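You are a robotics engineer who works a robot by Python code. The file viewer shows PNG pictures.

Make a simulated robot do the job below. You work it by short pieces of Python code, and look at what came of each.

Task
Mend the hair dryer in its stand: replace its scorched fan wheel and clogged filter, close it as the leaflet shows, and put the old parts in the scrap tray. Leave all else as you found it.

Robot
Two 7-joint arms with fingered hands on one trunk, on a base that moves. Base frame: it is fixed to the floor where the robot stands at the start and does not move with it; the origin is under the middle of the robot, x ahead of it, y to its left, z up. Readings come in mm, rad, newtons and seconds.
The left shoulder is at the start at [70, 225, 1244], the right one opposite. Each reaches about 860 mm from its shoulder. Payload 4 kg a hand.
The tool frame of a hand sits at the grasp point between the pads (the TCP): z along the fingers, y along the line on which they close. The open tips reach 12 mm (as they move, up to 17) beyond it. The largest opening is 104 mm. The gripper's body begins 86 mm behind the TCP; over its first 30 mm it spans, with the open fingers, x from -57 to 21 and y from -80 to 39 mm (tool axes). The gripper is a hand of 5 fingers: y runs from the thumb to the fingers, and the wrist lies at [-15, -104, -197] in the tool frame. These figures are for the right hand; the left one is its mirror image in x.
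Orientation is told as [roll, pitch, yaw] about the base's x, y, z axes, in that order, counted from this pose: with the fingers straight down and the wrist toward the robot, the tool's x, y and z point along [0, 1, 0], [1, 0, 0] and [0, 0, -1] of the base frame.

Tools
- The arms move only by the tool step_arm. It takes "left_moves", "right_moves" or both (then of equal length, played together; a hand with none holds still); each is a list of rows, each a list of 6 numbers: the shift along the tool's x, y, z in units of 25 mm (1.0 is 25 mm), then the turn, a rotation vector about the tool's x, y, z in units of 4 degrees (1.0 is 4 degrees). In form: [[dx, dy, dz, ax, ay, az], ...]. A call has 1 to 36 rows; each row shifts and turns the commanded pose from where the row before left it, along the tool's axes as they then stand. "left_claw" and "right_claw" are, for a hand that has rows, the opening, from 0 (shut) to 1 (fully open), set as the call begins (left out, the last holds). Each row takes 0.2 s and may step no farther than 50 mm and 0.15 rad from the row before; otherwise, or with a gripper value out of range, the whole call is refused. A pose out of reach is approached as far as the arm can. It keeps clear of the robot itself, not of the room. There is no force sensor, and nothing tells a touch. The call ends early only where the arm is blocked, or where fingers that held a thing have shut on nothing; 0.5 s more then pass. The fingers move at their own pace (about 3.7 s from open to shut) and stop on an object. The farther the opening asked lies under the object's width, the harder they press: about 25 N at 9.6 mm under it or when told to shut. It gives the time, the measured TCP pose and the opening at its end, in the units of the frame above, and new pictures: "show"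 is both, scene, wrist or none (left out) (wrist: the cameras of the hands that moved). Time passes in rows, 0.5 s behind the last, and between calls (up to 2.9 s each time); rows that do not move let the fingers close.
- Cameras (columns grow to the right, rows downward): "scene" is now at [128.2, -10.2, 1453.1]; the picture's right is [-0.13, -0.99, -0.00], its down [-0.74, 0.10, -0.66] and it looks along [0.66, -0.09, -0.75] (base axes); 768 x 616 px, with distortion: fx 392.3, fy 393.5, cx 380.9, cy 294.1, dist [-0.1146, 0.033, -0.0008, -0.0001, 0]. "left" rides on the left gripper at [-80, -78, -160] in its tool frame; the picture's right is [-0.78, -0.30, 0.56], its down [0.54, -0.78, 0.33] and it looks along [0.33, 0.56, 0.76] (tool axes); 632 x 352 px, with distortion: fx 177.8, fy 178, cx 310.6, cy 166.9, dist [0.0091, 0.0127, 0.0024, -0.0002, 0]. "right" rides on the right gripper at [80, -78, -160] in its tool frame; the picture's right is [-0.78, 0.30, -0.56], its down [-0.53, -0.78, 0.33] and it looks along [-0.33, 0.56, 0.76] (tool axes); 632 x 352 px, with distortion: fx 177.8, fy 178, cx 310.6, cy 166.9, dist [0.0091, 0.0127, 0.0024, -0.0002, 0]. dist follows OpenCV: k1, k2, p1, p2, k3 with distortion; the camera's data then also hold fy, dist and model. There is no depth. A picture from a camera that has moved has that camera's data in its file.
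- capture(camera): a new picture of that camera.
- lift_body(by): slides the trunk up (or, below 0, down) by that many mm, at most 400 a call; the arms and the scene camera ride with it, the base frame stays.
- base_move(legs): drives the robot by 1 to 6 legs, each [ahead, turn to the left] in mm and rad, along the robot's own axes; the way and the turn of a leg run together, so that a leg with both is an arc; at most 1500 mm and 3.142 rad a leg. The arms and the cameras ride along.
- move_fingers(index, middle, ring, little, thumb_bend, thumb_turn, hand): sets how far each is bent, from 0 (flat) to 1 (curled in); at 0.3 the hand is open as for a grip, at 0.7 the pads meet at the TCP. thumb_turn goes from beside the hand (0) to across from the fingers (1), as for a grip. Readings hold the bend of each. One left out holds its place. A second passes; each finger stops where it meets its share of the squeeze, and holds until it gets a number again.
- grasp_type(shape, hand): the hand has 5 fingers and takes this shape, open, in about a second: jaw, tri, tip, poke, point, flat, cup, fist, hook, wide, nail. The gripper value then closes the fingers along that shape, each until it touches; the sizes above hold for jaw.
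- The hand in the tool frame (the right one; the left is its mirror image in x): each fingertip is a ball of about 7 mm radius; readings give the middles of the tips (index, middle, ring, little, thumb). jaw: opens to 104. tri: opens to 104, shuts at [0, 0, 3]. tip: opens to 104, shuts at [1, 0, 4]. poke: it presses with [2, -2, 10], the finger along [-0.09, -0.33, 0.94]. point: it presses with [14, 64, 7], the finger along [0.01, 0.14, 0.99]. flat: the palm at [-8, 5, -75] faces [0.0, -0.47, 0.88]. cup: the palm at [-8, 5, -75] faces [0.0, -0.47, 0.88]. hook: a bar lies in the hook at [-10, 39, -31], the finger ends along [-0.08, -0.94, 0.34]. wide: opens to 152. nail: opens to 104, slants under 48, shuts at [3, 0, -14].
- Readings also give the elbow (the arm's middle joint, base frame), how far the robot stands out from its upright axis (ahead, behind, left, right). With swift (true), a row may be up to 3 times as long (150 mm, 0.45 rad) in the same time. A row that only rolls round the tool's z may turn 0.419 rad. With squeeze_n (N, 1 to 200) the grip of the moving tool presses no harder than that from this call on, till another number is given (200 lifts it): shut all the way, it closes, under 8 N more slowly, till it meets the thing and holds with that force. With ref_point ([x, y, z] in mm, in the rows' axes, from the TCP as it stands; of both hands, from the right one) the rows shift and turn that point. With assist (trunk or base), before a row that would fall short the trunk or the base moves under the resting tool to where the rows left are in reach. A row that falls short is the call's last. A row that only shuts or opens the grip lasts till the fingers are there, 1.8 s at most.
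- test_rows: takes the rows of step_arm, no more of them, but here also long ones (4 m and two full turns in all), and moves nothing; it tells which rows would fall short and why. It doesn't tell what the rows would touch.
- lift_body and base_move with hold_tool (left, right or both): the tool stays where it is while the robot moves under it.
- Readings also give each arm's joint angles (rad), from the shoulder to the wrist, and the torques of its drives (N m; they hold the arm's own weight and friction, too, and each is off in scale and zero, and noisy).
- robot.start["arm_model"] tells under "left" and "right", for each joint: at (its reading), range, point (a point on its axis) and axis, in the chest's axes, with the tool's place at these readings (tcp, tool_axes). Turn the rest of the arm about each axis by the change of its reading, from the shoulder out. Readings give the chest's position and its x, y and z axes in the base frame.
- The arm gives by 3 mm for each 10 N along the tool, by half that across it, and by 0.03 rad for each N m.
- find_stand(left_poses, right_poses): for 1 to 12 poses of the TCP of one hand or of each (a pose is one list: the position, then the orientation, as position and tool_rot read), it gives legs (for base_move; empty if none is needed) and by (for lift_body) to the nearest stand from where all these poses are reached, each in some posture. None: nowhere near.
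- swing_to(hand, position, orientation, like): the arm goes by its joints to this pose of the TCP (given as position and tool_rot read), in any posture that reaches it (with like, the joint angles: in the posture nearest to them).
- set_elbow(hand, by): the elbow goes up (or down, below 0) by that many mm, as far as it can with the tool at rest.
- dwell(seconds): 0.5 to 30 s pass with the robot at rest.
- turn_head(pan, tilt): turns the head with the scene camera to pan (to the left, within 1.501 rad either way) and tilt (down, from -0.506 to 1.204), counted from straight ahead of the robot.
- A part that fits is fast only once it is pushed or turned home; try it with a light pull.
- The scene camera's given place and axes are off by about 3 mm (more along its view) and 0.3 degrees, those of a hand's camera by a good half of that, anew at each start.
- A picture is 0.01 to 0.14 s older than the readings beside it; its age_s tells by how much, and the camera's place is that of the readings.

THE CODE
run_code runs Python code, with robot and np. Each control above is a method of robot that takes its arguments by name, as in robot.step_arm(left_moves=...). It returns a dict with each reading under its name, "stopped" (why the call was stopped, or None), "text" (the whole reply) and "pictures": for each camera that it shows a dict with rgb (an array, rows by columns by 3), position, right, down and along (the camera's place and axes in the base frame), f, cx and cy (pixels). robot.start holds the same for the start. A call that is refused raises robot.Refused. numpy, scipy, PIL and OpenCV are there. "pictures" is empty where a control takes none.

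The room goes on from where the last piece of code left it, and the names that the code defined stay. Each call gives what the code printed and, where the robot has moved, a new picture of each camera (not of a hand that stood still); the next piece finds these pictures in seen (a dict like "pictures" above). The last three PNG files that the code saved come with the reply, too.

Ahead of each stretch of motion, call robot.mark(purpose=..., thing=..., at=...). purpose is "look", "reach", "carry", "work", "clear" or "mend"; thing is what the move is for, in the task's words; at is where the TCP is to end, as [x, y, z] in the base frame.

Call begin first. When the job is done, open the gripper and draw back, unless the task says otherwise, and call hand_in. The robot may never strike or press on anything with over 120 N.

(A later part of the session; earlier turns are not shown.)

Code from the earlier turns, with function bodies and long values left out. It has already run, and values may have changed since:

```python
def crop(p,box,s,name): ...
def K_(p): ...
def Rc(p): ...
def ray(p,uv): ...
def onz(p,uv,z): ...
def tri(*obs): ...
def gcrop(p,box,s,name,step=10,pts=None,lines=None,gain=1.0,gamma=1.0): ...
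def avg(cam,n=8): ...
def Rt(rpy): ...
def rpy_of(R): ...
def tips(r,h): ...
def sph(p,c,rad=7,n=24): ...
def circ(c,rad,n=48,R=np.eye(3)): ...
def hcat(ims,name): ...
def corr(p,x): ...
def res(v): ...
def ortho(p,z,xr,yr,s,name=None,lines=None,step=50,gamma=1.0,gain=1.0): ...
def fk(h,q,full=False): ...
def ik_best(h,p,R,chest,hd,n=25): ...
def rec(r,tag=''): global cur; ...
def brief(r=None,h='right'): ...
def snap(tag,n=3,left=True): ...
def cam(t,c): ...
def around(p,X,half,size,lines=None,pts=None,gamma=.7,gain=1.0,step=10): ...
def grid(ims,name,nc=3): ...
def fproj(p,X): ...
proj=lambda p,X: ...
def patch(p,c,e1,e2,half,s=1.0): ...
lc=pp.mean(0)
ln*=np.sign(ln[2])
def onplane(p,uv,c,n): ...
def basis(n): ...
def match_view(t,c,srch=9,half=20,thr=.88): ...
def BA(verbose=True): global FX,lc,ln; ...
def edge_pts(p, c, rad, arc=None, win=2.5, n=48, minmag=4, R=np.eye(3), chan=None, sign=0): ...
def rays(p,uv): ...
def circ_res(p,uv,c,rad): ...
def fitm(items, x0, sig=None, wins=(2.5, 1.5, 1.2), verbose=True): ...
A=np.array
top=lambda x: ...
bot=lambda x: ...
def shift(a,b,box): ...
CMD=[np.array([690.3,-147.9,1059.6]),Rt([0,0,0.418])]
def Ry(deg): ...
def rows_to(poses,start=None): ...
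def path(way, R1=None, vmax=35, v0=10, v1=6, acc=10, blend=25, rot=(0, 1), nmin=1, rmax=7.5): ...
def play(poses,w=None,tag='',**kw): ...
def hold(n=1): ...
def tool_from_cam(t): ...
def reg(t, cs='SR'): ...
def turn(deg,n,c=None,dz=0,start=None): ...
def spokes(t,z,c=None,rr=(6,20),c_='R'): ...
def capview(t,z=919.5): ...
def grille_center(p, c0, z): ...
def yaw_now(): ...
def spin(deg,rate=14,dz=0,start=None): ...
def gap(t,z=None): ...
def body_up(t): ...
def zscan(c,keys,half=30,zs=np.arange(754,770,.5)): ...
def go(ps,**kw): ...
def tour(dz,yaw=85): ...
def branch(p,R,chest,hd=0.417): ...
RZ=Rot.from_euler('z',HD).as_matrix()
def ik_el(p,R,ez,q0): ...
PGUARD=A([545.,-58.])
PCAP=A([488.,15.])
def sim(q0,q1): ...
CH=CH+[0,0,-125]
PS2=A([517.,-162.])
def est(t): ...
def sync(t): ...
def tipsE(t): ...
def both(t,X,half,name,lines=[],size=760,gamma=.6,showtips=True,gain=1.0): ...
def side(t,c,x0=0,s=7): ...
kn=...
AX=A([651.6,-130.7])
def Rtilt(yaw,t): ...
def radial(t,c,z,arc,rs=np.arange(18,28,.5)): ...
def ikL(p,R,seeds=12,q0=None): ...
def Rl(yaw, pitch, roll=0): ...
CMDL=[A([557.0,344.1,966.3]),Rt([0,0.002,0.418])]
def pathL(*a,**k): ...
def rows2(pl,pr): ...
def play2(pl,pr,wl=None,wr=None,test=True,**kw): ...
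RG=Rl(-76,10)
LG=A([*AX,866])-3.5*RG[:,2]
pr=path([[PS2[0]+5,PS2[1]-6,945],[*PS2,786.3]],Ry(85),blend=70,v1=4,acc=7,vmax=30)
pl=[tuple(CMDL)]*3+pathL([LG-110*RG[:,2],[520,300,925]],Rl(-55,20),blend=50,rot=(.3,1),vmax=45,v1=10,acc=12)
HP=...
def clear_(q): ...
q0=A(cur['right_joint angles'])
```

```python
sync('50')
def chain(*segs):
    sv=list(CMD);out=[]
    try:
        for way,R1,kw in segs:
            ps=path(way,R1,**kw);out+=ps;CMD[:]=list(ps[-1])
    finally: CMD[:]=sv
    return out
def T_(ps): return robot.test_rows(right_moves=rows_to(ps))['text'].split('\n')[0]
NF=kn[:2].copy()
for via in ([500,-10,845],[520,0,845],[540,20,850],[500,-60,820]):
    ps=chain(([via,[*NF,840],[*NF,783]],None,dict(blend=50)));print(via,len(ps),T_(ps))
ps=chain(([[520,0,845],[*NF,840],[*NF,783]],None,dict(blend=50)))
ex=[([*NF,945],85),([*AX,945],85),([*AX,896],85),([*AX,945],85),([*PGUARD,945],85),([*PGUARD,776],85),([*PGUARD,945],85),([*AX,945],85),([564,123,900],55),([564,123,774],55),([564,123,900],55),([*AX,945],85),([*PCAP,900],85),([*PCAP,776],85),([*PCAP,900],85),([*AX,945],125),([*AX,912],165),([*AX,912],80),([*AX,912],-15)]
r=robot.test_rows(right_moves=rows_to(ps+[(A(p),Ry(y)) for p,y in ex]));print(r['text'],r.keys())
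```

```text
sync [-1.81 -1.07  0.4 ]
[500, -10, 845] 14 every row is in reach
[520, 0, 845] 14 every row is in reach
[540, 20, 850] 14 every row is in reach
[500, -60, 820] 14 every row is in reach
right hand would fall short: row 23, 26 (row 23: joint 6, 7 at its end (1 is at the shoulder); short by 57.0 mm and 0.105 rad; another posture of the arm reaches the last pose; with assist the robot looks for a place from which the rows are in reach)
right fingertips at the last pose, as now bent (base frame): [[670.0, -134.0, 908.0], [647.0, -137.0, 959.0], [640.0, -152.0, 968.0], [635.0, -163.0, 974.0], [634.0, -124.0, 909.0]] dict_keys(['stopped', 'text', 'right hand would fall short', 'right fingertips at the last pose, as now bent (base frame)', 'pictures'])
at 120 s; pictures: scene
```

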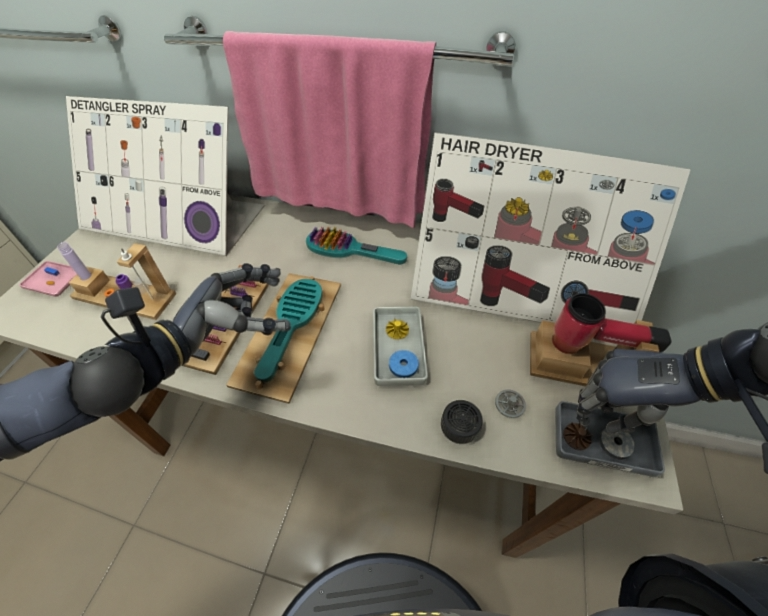

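```python
for yw in (85,100):
  for tg in ([500,-100,845],[505,-10,845],[570,75,840],[*NF,830],[*NF,783],[*AX,896]):
    o=[];q=A([1.2,1.0,-1.5,1.8,-1.6,.7,2.8])
    for ez in (1200,1120,1050,980,920,870,830):
        q1,e=ik_el(tg,Ry(yw),ez,q);pts=fk('right',q1,True)[2]@RZ.T+CH
        o.append((int(pts[3][2]),round(float(q1[6]),2),round(float(q1[5]),2),clear_(q1)[1]) if e<1 else None)
    print(yw,np.round(tg),o)
for yw in (85,95,105):
    ps=chain(([[505,-10,845],[*NF,840],[*NF,783]],Ry(yw),dict(blend=50)))
    for fy in (70,85,100):
        ex=[([*NF,945],yw),([*AX,945],85),([*AX,896],85),([*AX,945],85),([*PGUARD,945],85),([*PGUARD,776],85),([*PGUARD,945],85),([*AX,945],85),([564,123,860],fy),([564,123,774],fy),([564,123,860],fy),([*AX,945],85),([530,-20,860],100),([*PCAP,776],100),([530,-20,860],100),([*AX,945],125),([*AX,912],165),([*AX,912],80),([*AX,912],-15)]
        print(yw,fy,len(ps),T_(ps+[(A(p),Ry(y)) for p,y in ex])[:150])
```

```text
85 [ 500 -100  845] [(1200, 2.54, 0.45, 61), (1120, 2.63, 0.74, 61), (1050, 2.64, 0.98, 61), (1047, 2.63, 0.99, 61), (1045, 2.63, 0.99, 61), None, None]
85 [505 -10 845] [None, None, (1012, 3.0, 1.05, 86), (980, 2.98, 1.16, 86), (919, 2.9, 1.38, 86), (869, 2.82, 1.59, 86), (830, 2.72, 1.8, 86)]
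85 [570  75 840] [None, None, None, (959, 3.0, 1.21, 83), (920, 2.94, 1.36, 75), (869, 2.84, 1.57, 71), (830, 2.67, 1.81, 80)]
85 [633. 151. 830.] [(1199, 2.86, 0.33, 138), (1134, 3.0, 0.57, 121), (1046, 3.0, 0.88, 89), (980, 2.94, 1.12, 57), (920, 2.84, 1.35, 39), (870, 2.69, 1.58, 51), (844, 2.41, 1.83, 95)]
85 [633. 151. 783.] [(1199, 2.47, 0.14, 112), (1120, 3.0, 0.46, 90), (1049, 2.99, 0.72, 65), (980, 2.92, 0.97, 39), (920, 2.82, 1.19, 26), (870, 2.68, 1.41, 41), (831, 2.34, 1.73, 88)]
85 [ 652. -131.  896.] [(1145, 2.23, 0.94, 0), (1119, 2.28, 1.02, 0), (1050, 2.38, 1.24, 0), (980, 2.42, 1.49, 0), (920, 2.41, 1.76, 0), (880, 2.36, 2.01, 0), (880, 2.36, 2.01, 0)]
100 [ 500 -100  845] [(1199, 2.09, 0.58, 52), (1120, 2.27, 0.85, 52), (1081, 2.31, 0.98, 52), (1080, 2.31, 0.98, 52), (1079, 2.31, 0.98, 52), None, None]
100 [505 -10 845] [(1182, 2.58, 0.51, 87), (1120, 2.65, 0.73, 87), (1050, 2.67, 0.97, 87), (980, 2.66, 1.22, 87), (920, 2.63, 1.45, 87), (870, 2.58, 1.67, 87), (830, 2.51, 1.91, 87)]
100 [570  75 840] [(1199, 2.46, 0.43, 111), (1120, 2.66, 0.71, 108), (1050, 2.7, 0.95, 96), (980, 2.69, 1.19, 77), (919, 2.64, 1.43, 61), (870, 2.56, 1.67, 56), (830, 2.4, 1.96, 69)]
100 [633. 151. 830.] [(1200, 2.13, 0.46, 141), (1120, 2.5, 0.7, 118), (1049, 2.58, 0.94, 90), (980, 2.58, 1.19, 53), (920, 2.52, 1.44, 32), (870, 2.37, 1.73, 53), (857, 2.19, 1.92, 88)]
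100 [633. 151. 783.] [(1199, 1.68, 0.36, 115), (1119, 2.37, 0.55, 91), (1050, 2.51, 0.79, 64), (980, 2.53, 1.05, 34), (920, 2.48, 1.29, 18), (870, 2.36, 1.54, 36), (843, 2.11, 1.82, 81)]
100 [ 652. -131.  896.] [(1167, 1.88, 1.04, 0), (1120, 2.0, 1.17, 0), (1050, 2.11, 1.38, 0), (979, 2.17, 1.63, 0), (920, 2.19, 1.91, 0), (903, 2.18, 2.01, 0), (903, 2.18, 2.01, 0)]
85 70 14 every row is in reach
85 85 14 every row is in reach
85 100 14 every row is in reach
95 70 14 every row is in reach
95 85 14 every row is in reach
95 100 14 right hand would fall short: row 33 (row 33: joint 7 at its end (1 is at the shoulder); short by 1.0 mm and 1.239 rad; another posture of the arm reac
105 70 14 every row is in reach
105 85 14 every row is in reach
105 100 14 right hand would fall short: row 33 (row 33: joint 7 at its end (1 is at the shoulder); short by 1.0 mm and 1.239 rad; another posture of the arm reac
at 120 s; pictures: scene
```

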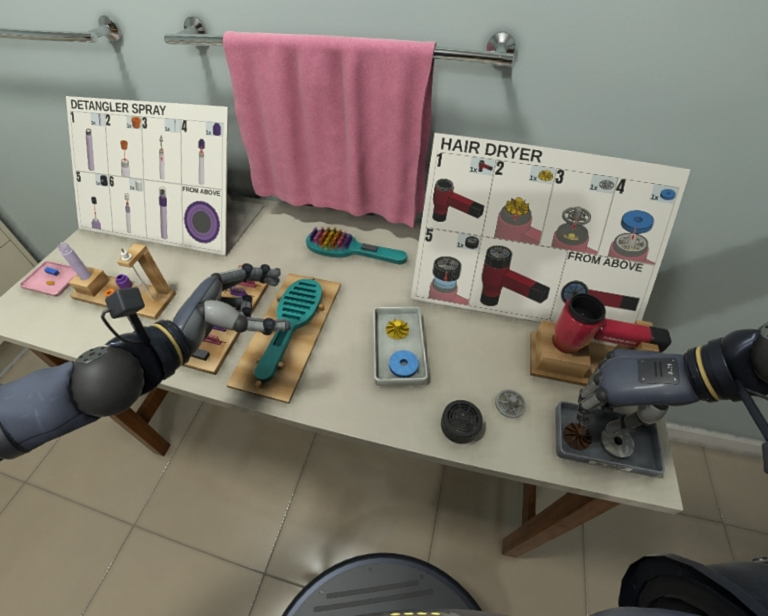

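```python
robot.mark(purpose='reach',thing='new fan wheel',at=[633,151,784])
ps=chain(([[505,-10,845],[*NF,840],[*NF,803]],Ry(88),dict(blend=[50,30],vmax=32)))
print(T_(ps+[(A([*NF,783]),Ry(88))]))
go(ps)
snap('51',n=4);reg('51','SRL');print(est('51')[0],clear_(A(cur['right_joint angles'])))
both('51',[*NF,790],45,'a.png',[circ(*top(kn))])
```

```text
every row is in reach
t 125.4 stopped None pos [632.4, 153.0, 804.2] rot [0.003, -0.004, 1.534] w 21.6 tip
 tips [[-0.7, 18.0, 5.2], [-8.6, -3.6, -46.8], [-24.8, -6.3, -55.2], [-37.5, -7.4, -61.6], [-0.1, -18.7, 2.9]] bend [0.61, 0.93, 0.95, 0.96, 0.62, 1.0]
 q [0.745, 0.546, -0.744, 1.679, -2.005, 1.281, 2.754] tau [14.31, 3.16, 6.17, 4.39, 0.25, -0.67, 0.03] elbow [504.7, -219.9, 916.5] chest [97.0, 19.6, 1119.3]
 rows 14 cmd [632.64 150.58 803.  ] meas-cmd [-0.24  2.42  1.2 ] [ 0.24  0.16 -0.11]
51 S 25 [ 0.02  0.02  0.12 -0.    0.01 -0.  ] 2.6
51 R few 1
51 L 13 [-0.15  0.55 -0.03 -0.16  0.01 -0.01] 7.4
[633.17 152.2  803.97] (array([632.59, 151.67, 802.36]), 29, 50, 790)
at 125 s; pictures: scene, right, a.png
```

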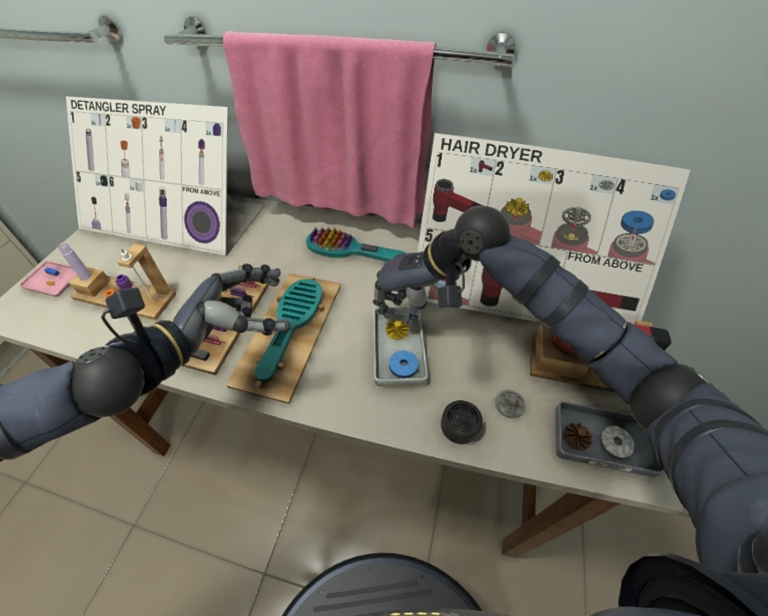

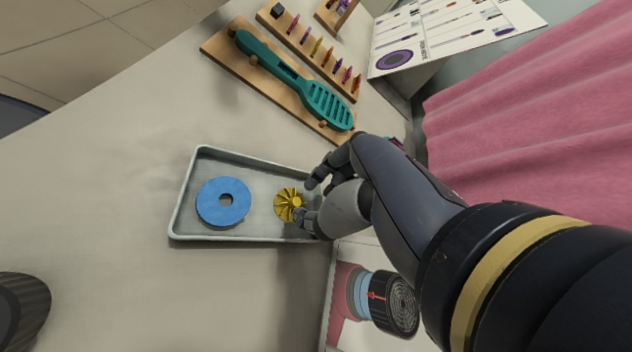

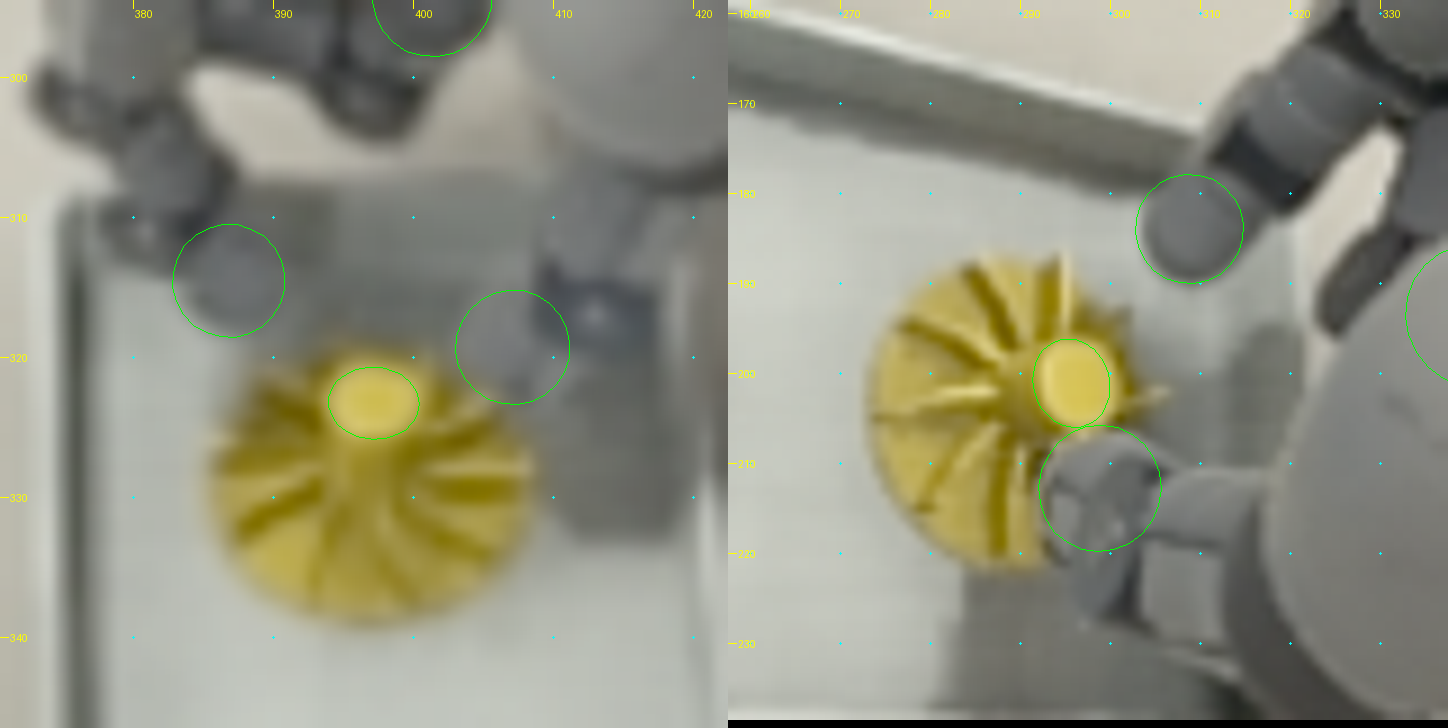

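```python
p=cam('51','R')
k1=fitm([(p,top,(-200,10),[-1,-1,0])],kn,sig=[3,3,.05,.3],wins=(1.5,1.2,1))
k2=fitm([(p,top,(-110,20),[-.5,0,1])],[*NF,764.4,20.45],sig=[3,3,.05,.1],wins=(1.5,1.2,1))
Tc=tool_from_cam('51')[0];print(Tc,k1[:3]-Tc,k2[:3]-Tc)
rel=(k1[:2]+k2[:2])/2-Tc[:2]
T=est('51')[0];T[:2]=.35*T[:2]+.65*(NF-rel);print(T);CMD[0]=T
go(path([[NF[0]+.5,NF[1]+.4,784.8]],vmax=7,v1=3,acc=2))
snap('52',n=3,left=False);reg('52','S')
robot.mark(purpose='carry',thing='new fan wheel',at=[652,-131,896])
play(hold(1),w=0,squeeze_n=18)
snap('53',n=4);reg('53','SL');print(est('52')[0],est('53')[0])
both('52',[*NF,782],40,'a.png',[circ(*top(kn))]);both('53',[*NF,782],40,'b.png',[circ(*top(kn)),circ([*NF,764.4],20.45)])
```

```text
[633.61 151.07 783.56   5.78] [(29, 0.09)]
[633.02 150.57 764.4   20.46] [(18, 0.09)]
[633.94 151.4  803.74] [ -0.33  -0.33 -20.17] [ -0.92  -0.82 -39.34]
[633.23 151.52 803.97]
t 127.1 stopped None pos [633.8, 152.2, 785.2] rot [0.001, -0.005, 1.534] w 21.6 tip
 tips [[-0.7, 18.0, 5.2], [-8.6, -3.6, -46.8], [-24.8, -6.3, -55.2], [-37.5, -7.4, -61.6], [-0.1, -18.7, 2.9]] bend [0.61, 0.93, 0.95, 0.96, 0.62, 1.0]
 q [0.717, 0.545, -0.75, 1.658, -2.018, 1.244, 2.728] tau [12.08, 2.94, 5.1, 3.94, 0.06, -0.51, -0.01] elbow [499.5, -221.2, 908.7] chest [96.7, 19.4, 1119.3]
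 rows 4 cmd [633.14 150.98 784.8 ] meas-cmd [0.66 1.22 0.4 ] [ 0.29  0.05 -0.11]
52 S 26 [ 0.02  0.02  0.15 -0.01  0.01 -0.01] 4.0
t 128.6 stopped None pos [633.7, 151.9, 785.0] rot [0.001, -0.003, 1.531] w 4.8 tip
 tips [[1.6, 5.2, 4.5], [-7.9, -2.8, -52.1], [-24.7, -6.6, -60.6], [-36.8, -8.0, -65.9], [0.2, -15.0, 3.0]] bend [0.7, 0.96, 0.98, 0.99, 0.65, 1.0]
 q [0.717, 0.545, -0.75, 1.658, -2.019, 1.246, 2.73] tau [12.78, 2.78, 4.93, 3.63, 0.08, -0.62, -0.02] elbow [499.5, -221.2, 908.7] chest [96.6, 19.3, 1119.3]
 rows 1 cmd [633.14 150.98 784.8 ] meas-cmd [0.56 0.92 0.2 ] [ 0.17  0.05 -0.28]
53 S 26 [ 0.04  0.    0.18 -0.    0.01 -0.01] 4.1
53 L 14 [-0.15  0.59 -0.06 -0.15 -0.   -0.  ] 8.2
[634.01 151.46 785.29] [632.92 150.97 785.29]
at 129 s; pictures: scene, right, a.png, b.png
```

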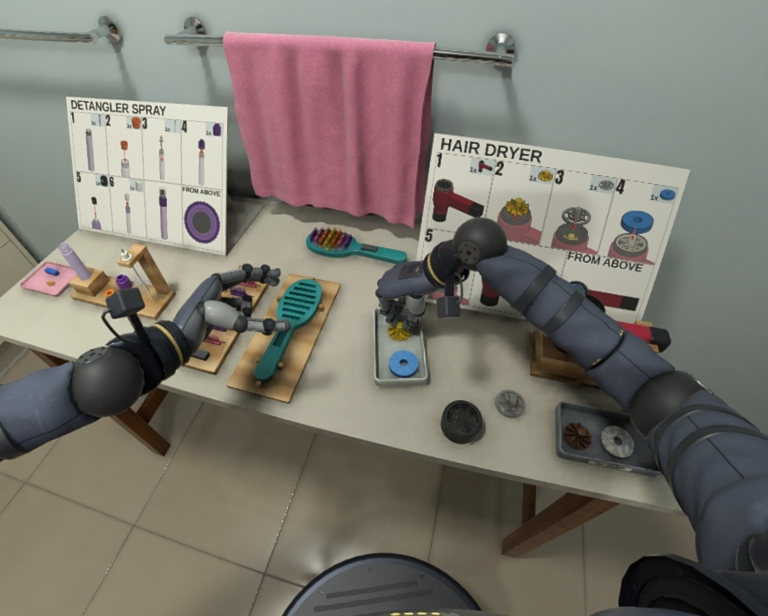

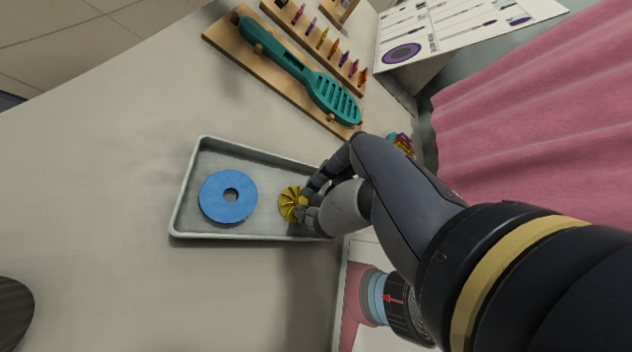

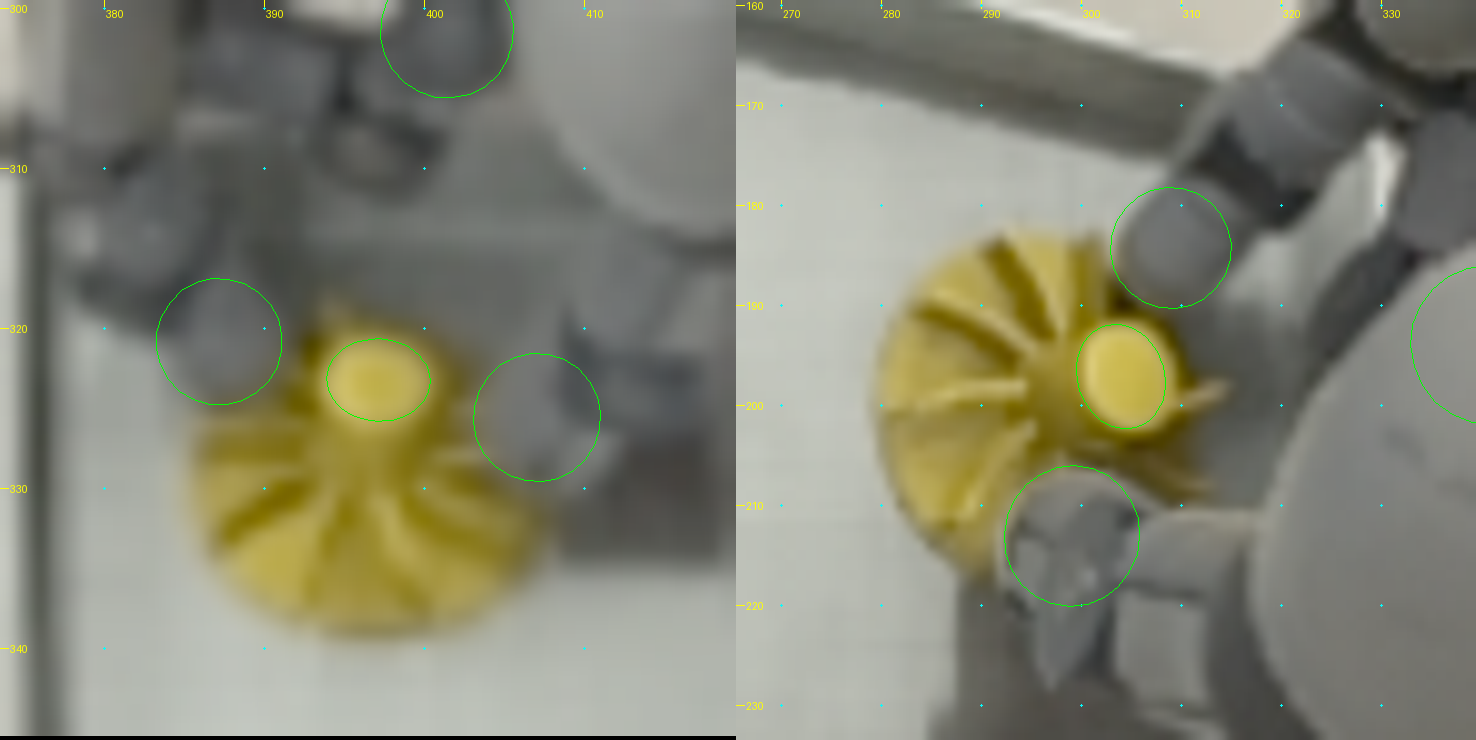

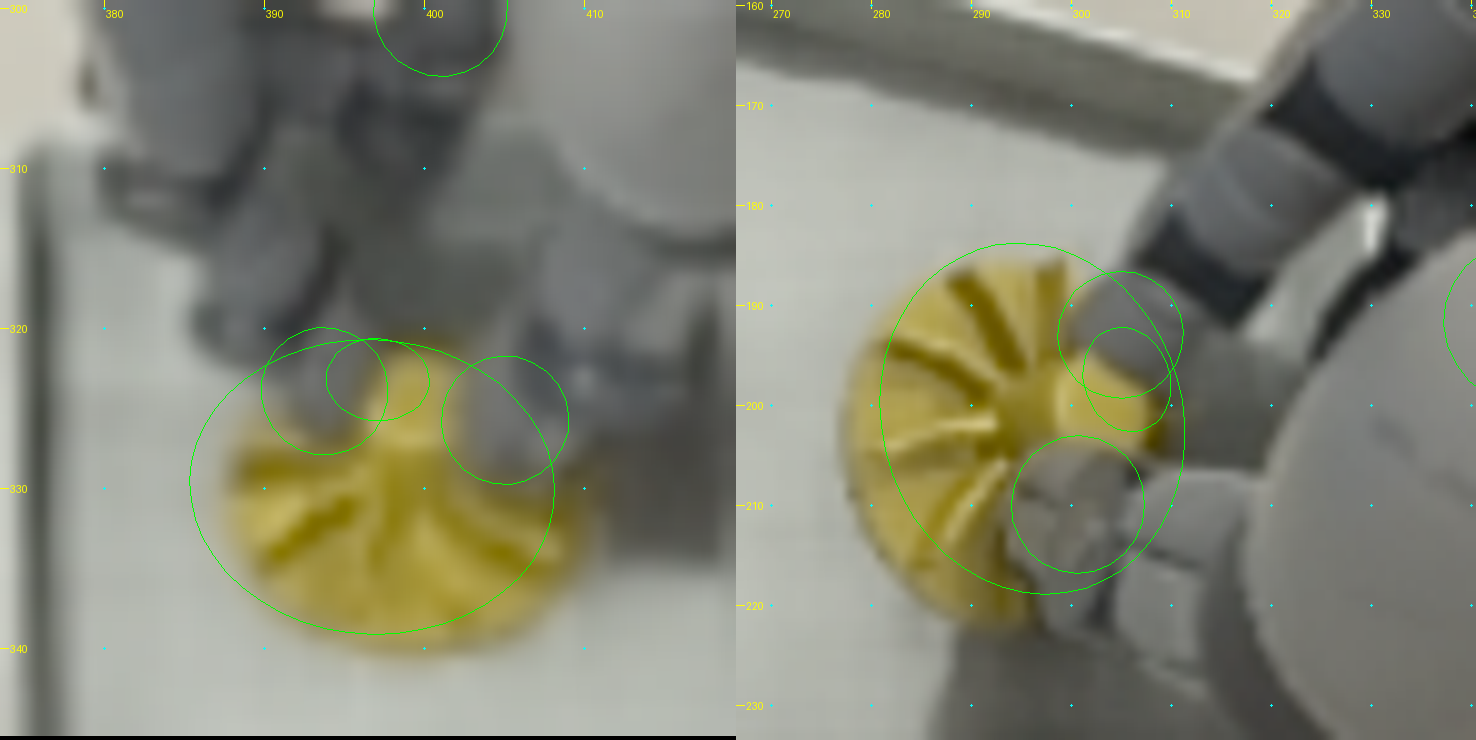

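```python
go(path([CMD[0]+[0,0,30]],vmax=12,v0=5,v1=10,acc=3))
snap('54',n=3,left=False);reg('54','S')
both('54',A(cur['right_position'])-[0,0,8],40,'c.png',[])
assert cur['right_fingertips'][0][1]-cur['right_fingertips'][4][1]>18
go(path([[CMD[0][0],CMD[0][1]-20,955],[654,-126,958],[654,-126,932]],Ry(88),blend=[80,24],vmax=35))
snap('55',n=5);reg('55','SRL');sync('55')
both('55',[*AX,912],45,'a.png',[circ([*AX,902],23.7)],gamma=.55);side('55','S').save('b.png')
```

```text
t 129.9 stopped None pos [632.4, 150.9, 812.4] rot [0.001, -0.004, 1.531] w 4.8 tip
 tips [[0.6, 6.4, 3.7], [-7.9, -2.5, -59.2], [-25.7, -4.2, -66.8], [-36.8, -5.8, -71.9], [0.2, -15.0, 3.0]] bend [0.69, 1.0, 1.0, 1.0, 0.65, 1.0]
 q [0.759, 0.55, -0.735, 1.691, -1.998, 1.3, 2.768] tau [13.82, 2.4, 5.88, 3.64, 0.2, -0.78, -0.05] elbow [509.4, -221.2, 922.2] chest [97.0, 19.5, 1119.3]
 rows 4 cmd [633.14 150.98 814.8 ] meas-cmd [-0.74 -0.08 -2.4 ] [ 0.23  0.05 -0.28]
54 S 25 [-0.    0.06  0.08 -0.01  0.01 -0.01] 5.4
t 133.3 stopped None pos [655.5, -126.9, 930.1] rot [0.0, 0.002, 1.534] w 4.8 tip
 tips [[1.3, 6.8, 5.5], [-7.9, -2.5, -59.2], [-25.7, -4.2, -66.8], [-36.8, -5.8, -71.9], [0.2, -15.0, 3.0]] bend [0.68, 1.0, 1.0, 1.0, 0.64, 1.0]
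 q [0.424, 1.241, -0.159, 1.84, -1.356, 1.443, 2.402] tau [8.34, 10.93, 6.72, 1.9, 0.34, -0.49, 0.05] elbow [436.7, -414.5, 1027.3] chest [96.9, 19.4, 1119.3]
 rows 14 cmd [ 654. -126.  932.] meas-cmd [ 1.5 -0.9 -1.9] [-0.11  0.   -0.11]
55 S 28 [ 0.17  0.06  0.22 -0.    0.   -0.02] 4.2
55 R 12 [-0.35  0.29  0.28 -0.04 -0.05  0.01] 1.0
55 L 26 [-0.13  0.56 -0.05 -0.15  0.01 -0.  ] 9.7
sync [ 1.16 -1.17 -1.33]
at 133 s; pictures: scene, right, c.png, a.png, b.png
```

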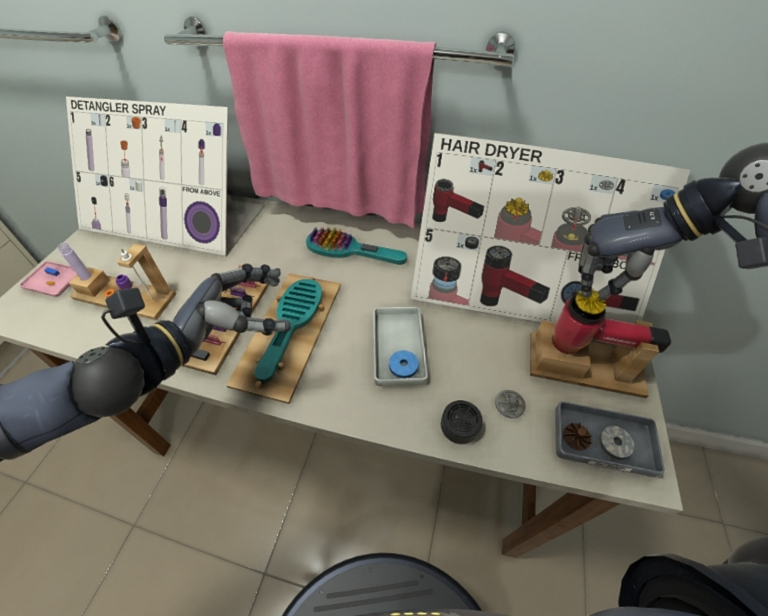

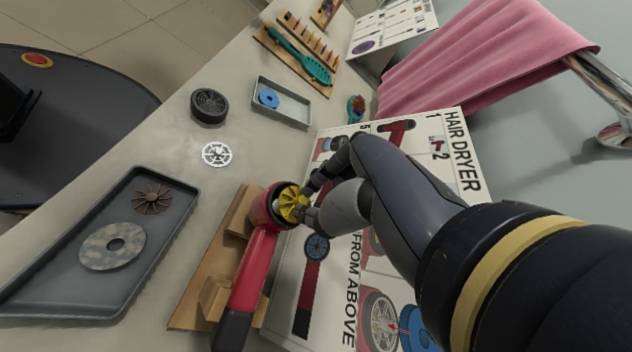

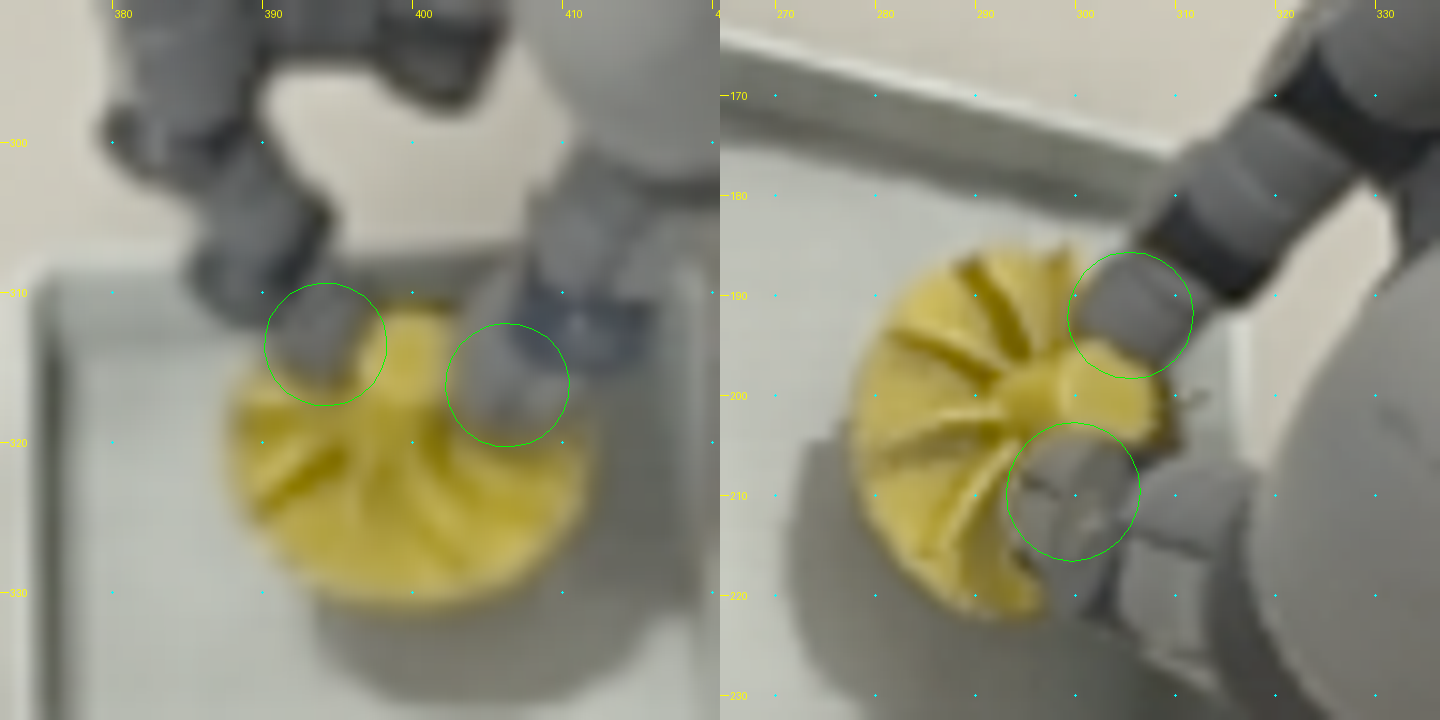

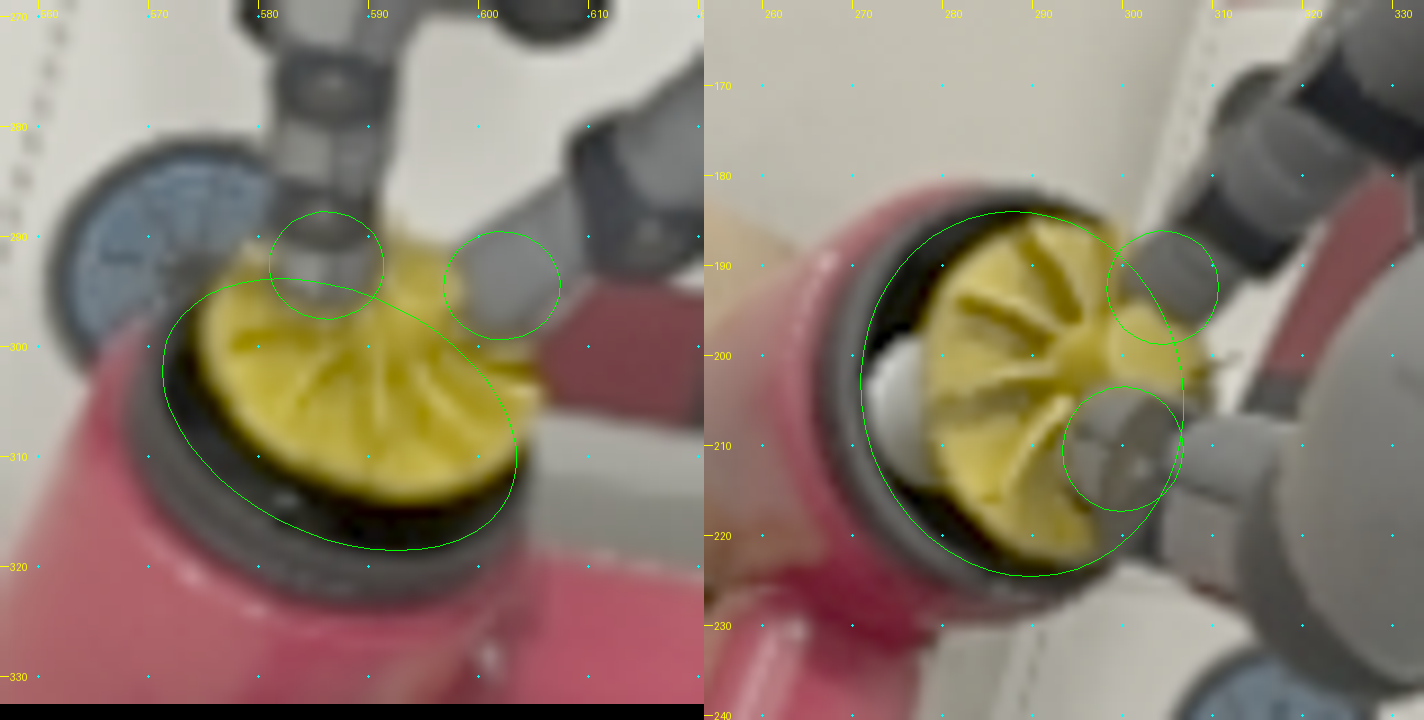

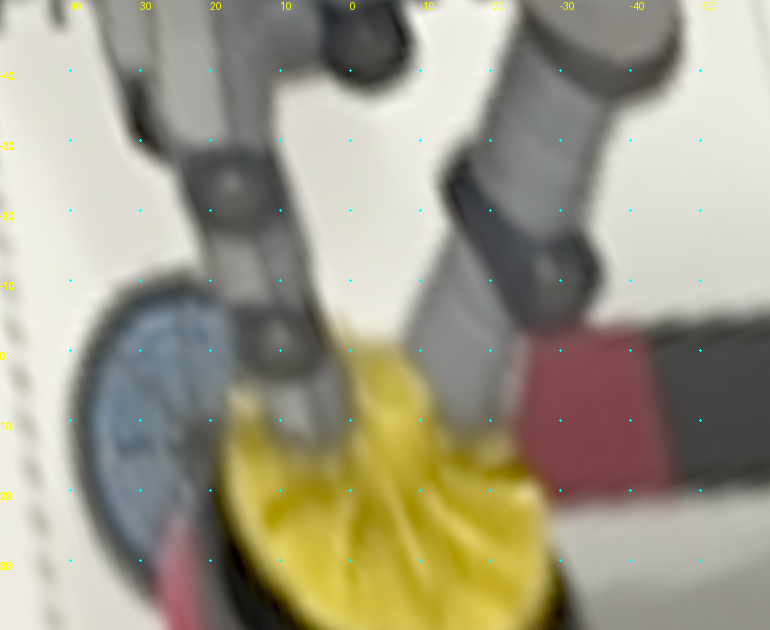

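```python
def fanfit(t,x0,base=True):
    S_,R_=cam(t,'S'),cam(t,'R')
    b=fitm([(S_,top,(-80,70),[-1,-1,1]),(R_,top,(-130,30),[-1,-1,2])],[x0[0],x0[1],x0[2]-19.2,20.5],sig=[4,4,1.5,.3],wins=(2,1.2,1)) if base else None
    return b
def rimfit(t,extra=[]):
    return fitm([(cam(t,'S'),top,(-80,80),[1,1,1.5]),(cam(t,'R'),top,(-100,-25),[1,1,1.5]),(cam(t,'R'),top,(22,50),[1,1,1.5]),(cam(t,'S'),lambda x:(A([x[0],x[1],x[2]-9.7]),26.3),(-70,70),[1,-1,0]),(cam(t,'R'),lambda x:(A([x[0],x[1],x[2]-9.7]),26.3),(-80,20),[1,-1,0])]+extra,[*AX,902.2,23.6],sig=[3,3,.4,.1],wins=(1.5,1.2,1))
T,R=est('55');print(T)
fbz=fanfit('55',T+[-2.5,-5,-1.5])
for t in ('33','39','48'): rimfit(t)
rf=rimfit('55')
for c in 'SR':
    x=fitm([(cam('55',c),top,(-80,70) if c=='S' else (-130,30),[-1,-1,1.5])],[fbz[0],fbz[1],T[2]-20.9,20.5],sig=[4,4,.02,.3],wins=(1.5,1.2,1))
kt=fitm([(cam('55','R'),top,(-110,-10),[0,0,-1]),(cam('55','R'),top,(90,170),[0,0,-1])],[fbz[0],fbz[1],T[2]-1.7,5.8],sig=[3,3,.02,.1],wins=(1.5,1.2,1))
for t in ('53','54'):
    Tt=tool_from_cam(t)[0];p=cam(t,'R')
    a=fitm([(p,top,(-110,-10),[0,0,-1]),(p,top,(90,170),[0,0,-1])],[Tt[0]-2.5,Tt[1]-5,Tt[2]-1.7,5.8],sig=[3,3,.02,.1],wins=(1.5,1.2,1),verbose=False);b=fitm([(p,top,(-130,30),[-.5,0,1])],[Tt[0]-2.5,Tt[1]-5,Tt[2]-20.9,20.5],sig=[4,4,.02,.3],wins=(1.5,1.2,1),verbose=False);print(t,a[:3]-Tt,b[:3]-Tt)
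print('55',kt[:3]-T,x[:3]-T)
both('55',[*AX,912],40,'a.png',[circ(*top(fbz)),circ(*top(rf)),circ(*top(kt))],gamma=.7,showtips=False)
```

```text
[ 655.16 -127.17  930.67]
[ 652.84 -130.56  908.66   20.5 ] [(21, 0.2), (21, 0.3)]
[ 652.2  -130.78  902.15   23.68] [(21, 0.15), (9, 0.15), (3, 0.07), (19, 0.11), (14, 0.18)]
[ 651.54 -130.78  902.01   23.65] [(20, 0.23), (9, 0.21), (4, 0.21), (19, 0.13), (14, 0.3)]
[ 650.68 -130.24  902.     23.65] [(21, 0.27), (8, 0.13), (4, 0.06), (19, 0.12), (14, 0.24)]
[ 650.93 -130.26  902.07   23.68] [(21, 0.22), (9, 0.33), (4, 0.05), (19, 0.09), (14, 0.23)]
[ 651.17 -130.34  909.77   20.53] [(21, 0.11)]
[ 653.05 -130.46  909.77   20.52] [(21, 0.24)]
[ 653.17 -130.58  928.97    5.84] [(14, 0.05), (9, 0.22)]
53 [-1.71 -4.03 -1.7 ] [ -2.21  -4.52 -20.9 ]
54 [-1.78 -3.67 -1.7 ] [ -1.51  -3.28 -20.9 ]
55 [-1.99 -3.41 -1.7 ] [ -2.11  -3.3  -20.9 ]
at 133 s; pictures: a.png
```

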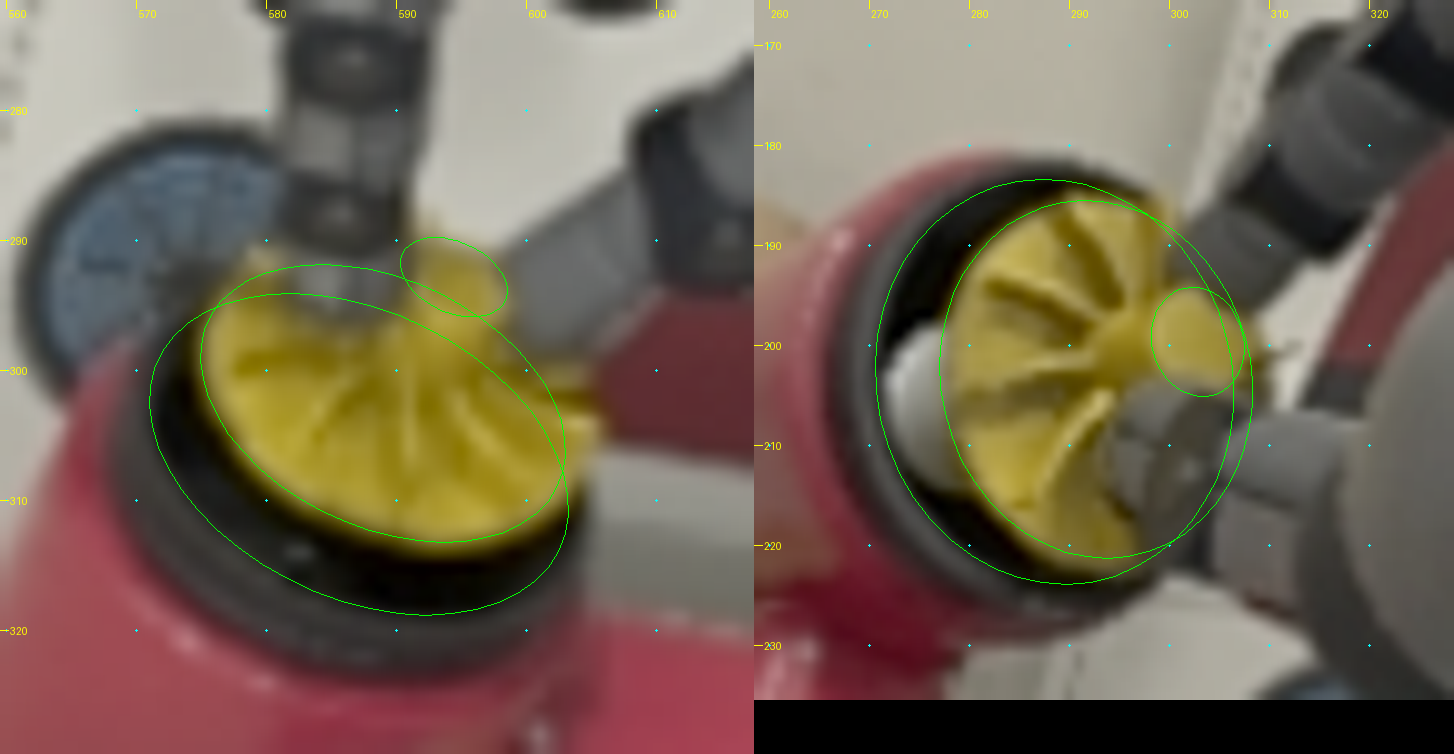

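```python
AX=A([650.9,-130.3])
XY=CMD[0][:2]+[-1.7,0.7]
go(path([[*XY,926],[*XY,906]],vmax=4,v0=3,v1=2.5,acc=1,blend=4))
snap('56',n=5);reg('56');print(est('56')[0],tipsE('56')[[0,4]])
T=est('56')[0];rf=rimfit('56')
def knobR(t,z): return fitm([(cam(t,'R'),top,(-110,-10),[0,0,-1]),(cam(t,'R'),top,(90,170),[0,0,-1])],[*AX,z,5.8],sig=[3,3,.02,.1],wins=(1.5,1.2,1))
kt=knobR('56',T[2]-1.7)
both('56',[*AX,900],40,'a.png',[circ(*top(rf)),circ(*top(kt))],gamma=.6,showtips=False);side('56','S').save('b.png')
```

```text
t 135.0 stopped None pos [653.8, -125.2, 906.4] rot [0.0, 0.004, 1.534] w 4.8 tip
 tips [[1.3, 6.8, 5.5], [-7.9, -2.5, -59.2], [-25.7, -4.2, -66.8], [-36.8, -5.8, -71.9], [0.2, -15.0, 3.0]] bend [0.68, 1.0, 1.0, 1.0, 0.64, 1.0]
 q [0.353, 1.239, -0.155, 1.847, -1.374, 1.389, 2.374] tau [7.64, 11.43, 7.07, 1.61, 0.37, -0.67, -0.04] elbow [431.8, -419.6, 1023.3] chest [97.0, 19.3, 1119.3]
 rows 7 cmd [ 653.46 -126.47  906.  ] meas-cmd [0.34 1.27 0.4 ] [-0.23  0.01 -0.11]
56 S 28 [ 0.12  0.04  0.19 -0.01  0.01 -0.03] 3.8
56 R 14 [ 0.09 -0.41  0.5   0.05  0.    0.  ] 2.2
[ 653.63 -126.15  906.66] [[ 652.59 -119.33  901.13]
 [ 652.87 -141.14  903.71]]
[ 650.95 -130.3   902.32   23.65] [(5, 0.65), (8, 0.53), (19, 0.1), (14, 0.19)]
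[ 651.75 -129.73  904.96    5.84] [(14, 0.1), (10, 0.21)]
at 135 s; pictures: scene, right, a.png, b.png
```

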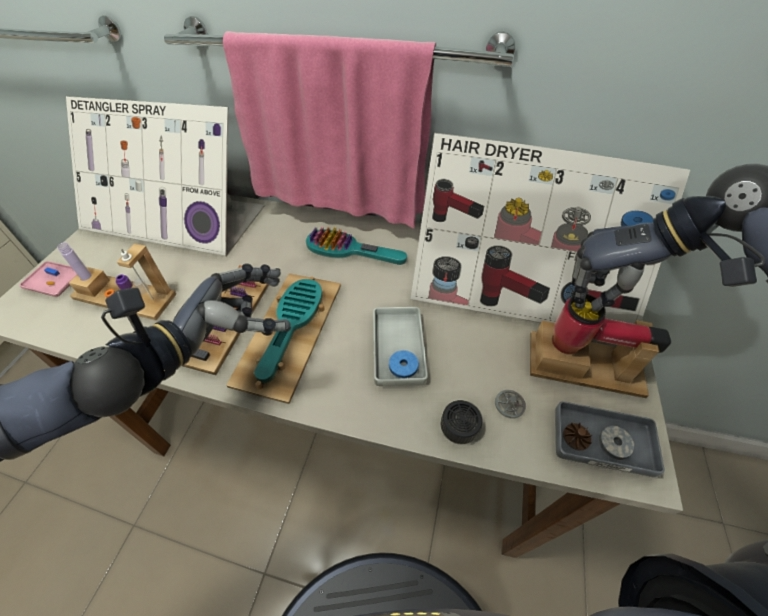

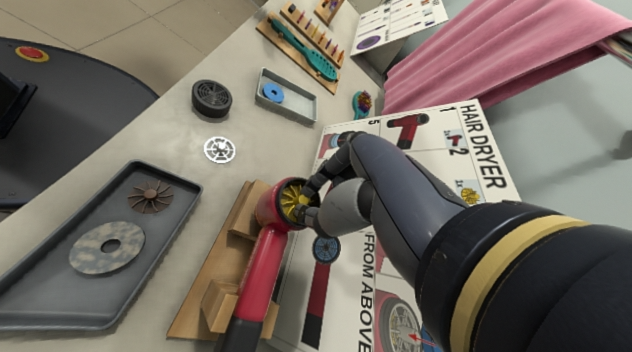

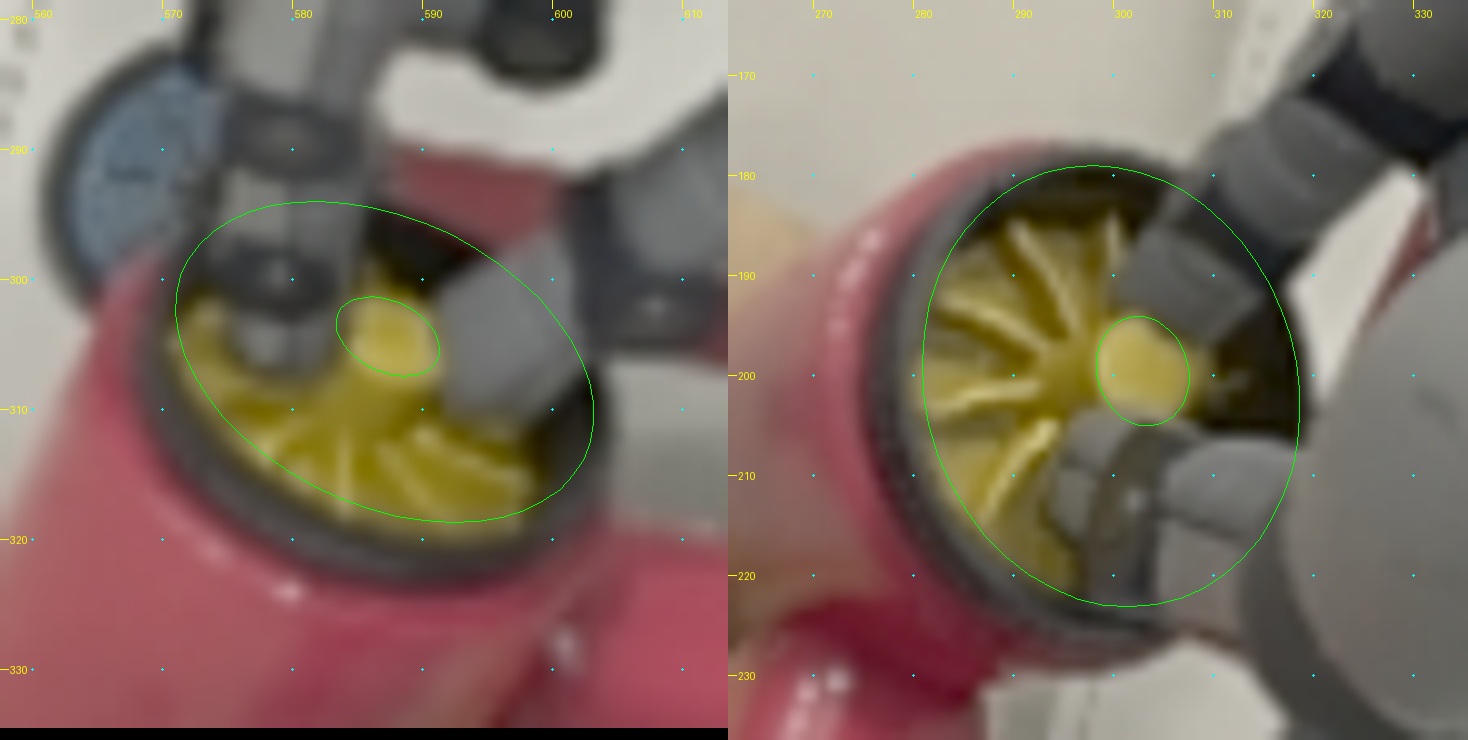

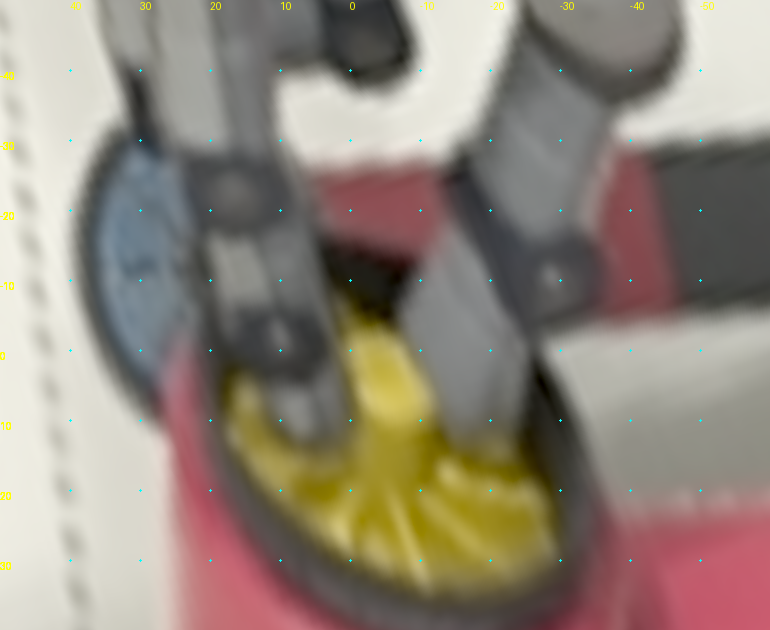

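```python
robot.mark(purpose='work',thing='new fan wheel',at=[653,-127,897])
XY=XY+[-.4,-.4]
play(path([[*XY,891.5]],vmax=2.2,v0=2.2,v1=1.5,acc=1))
snap('57',n=5);reg('57');print(est('57')[0],tipsE('57')[[0,4]])
T=est('57')[0];kt=knobR('57',895.4)
both('57',[*AX,900],40,'a.png',[circ(*top(rf)),circ([*AX,895.4],5.9)],gamma=.6,showtips=False);hcat([side('56','S'),side('57','S')],'b.png')
```

```text
t 136.7 stopped None pos [652.7, -125.8, 903.1] rot [-0.01, -0.002, 1.532] w 4.5 tip
 tips [[0.6, 6.4, 4.0], [-7.9, -2.5, -59.2], [-25.7, -4.2, -66.8], [-36.8, -5.8, -71.9], [0.4, -13.8, 3.5]] bend [0.7, 1.0, 1.0, 1.0, 0.65, 1.0]
 q [0.328, 1.23, -0.134, 1.847, -1.384, 1.381, 2.365] tau [-0.71, 9.38, -0.41, 0.14, -1.14, 0.68, -0.23] elbow [426.5, -418.5, 1017.3] chest [94.1, 21.4, 1118.3]
 rows 7 cmd [ 653.06 -126.87  891.5 ] meas-cmd [-0.36  1.07 11.6 ] [ 0.09 -0.58 -0.22]
57 S 26 [ 0.04  0.    0.07 -0.01  0.01 -0.01] 1.4
57 R 14 [ 0.01 -0.15  0.96  0.   -0.04  0.02] 2.2
[ 653.02 -126.25  903.57] [[ 652.72 -119.82  899.58]
 [ 652.1  -140.01  900.04]]
[ 650.31 -130.51  895.4     5.8 ] [(5, 0.21), (10, 0.18)]
at 137 s; pictures: scene, a.png, b.png
```

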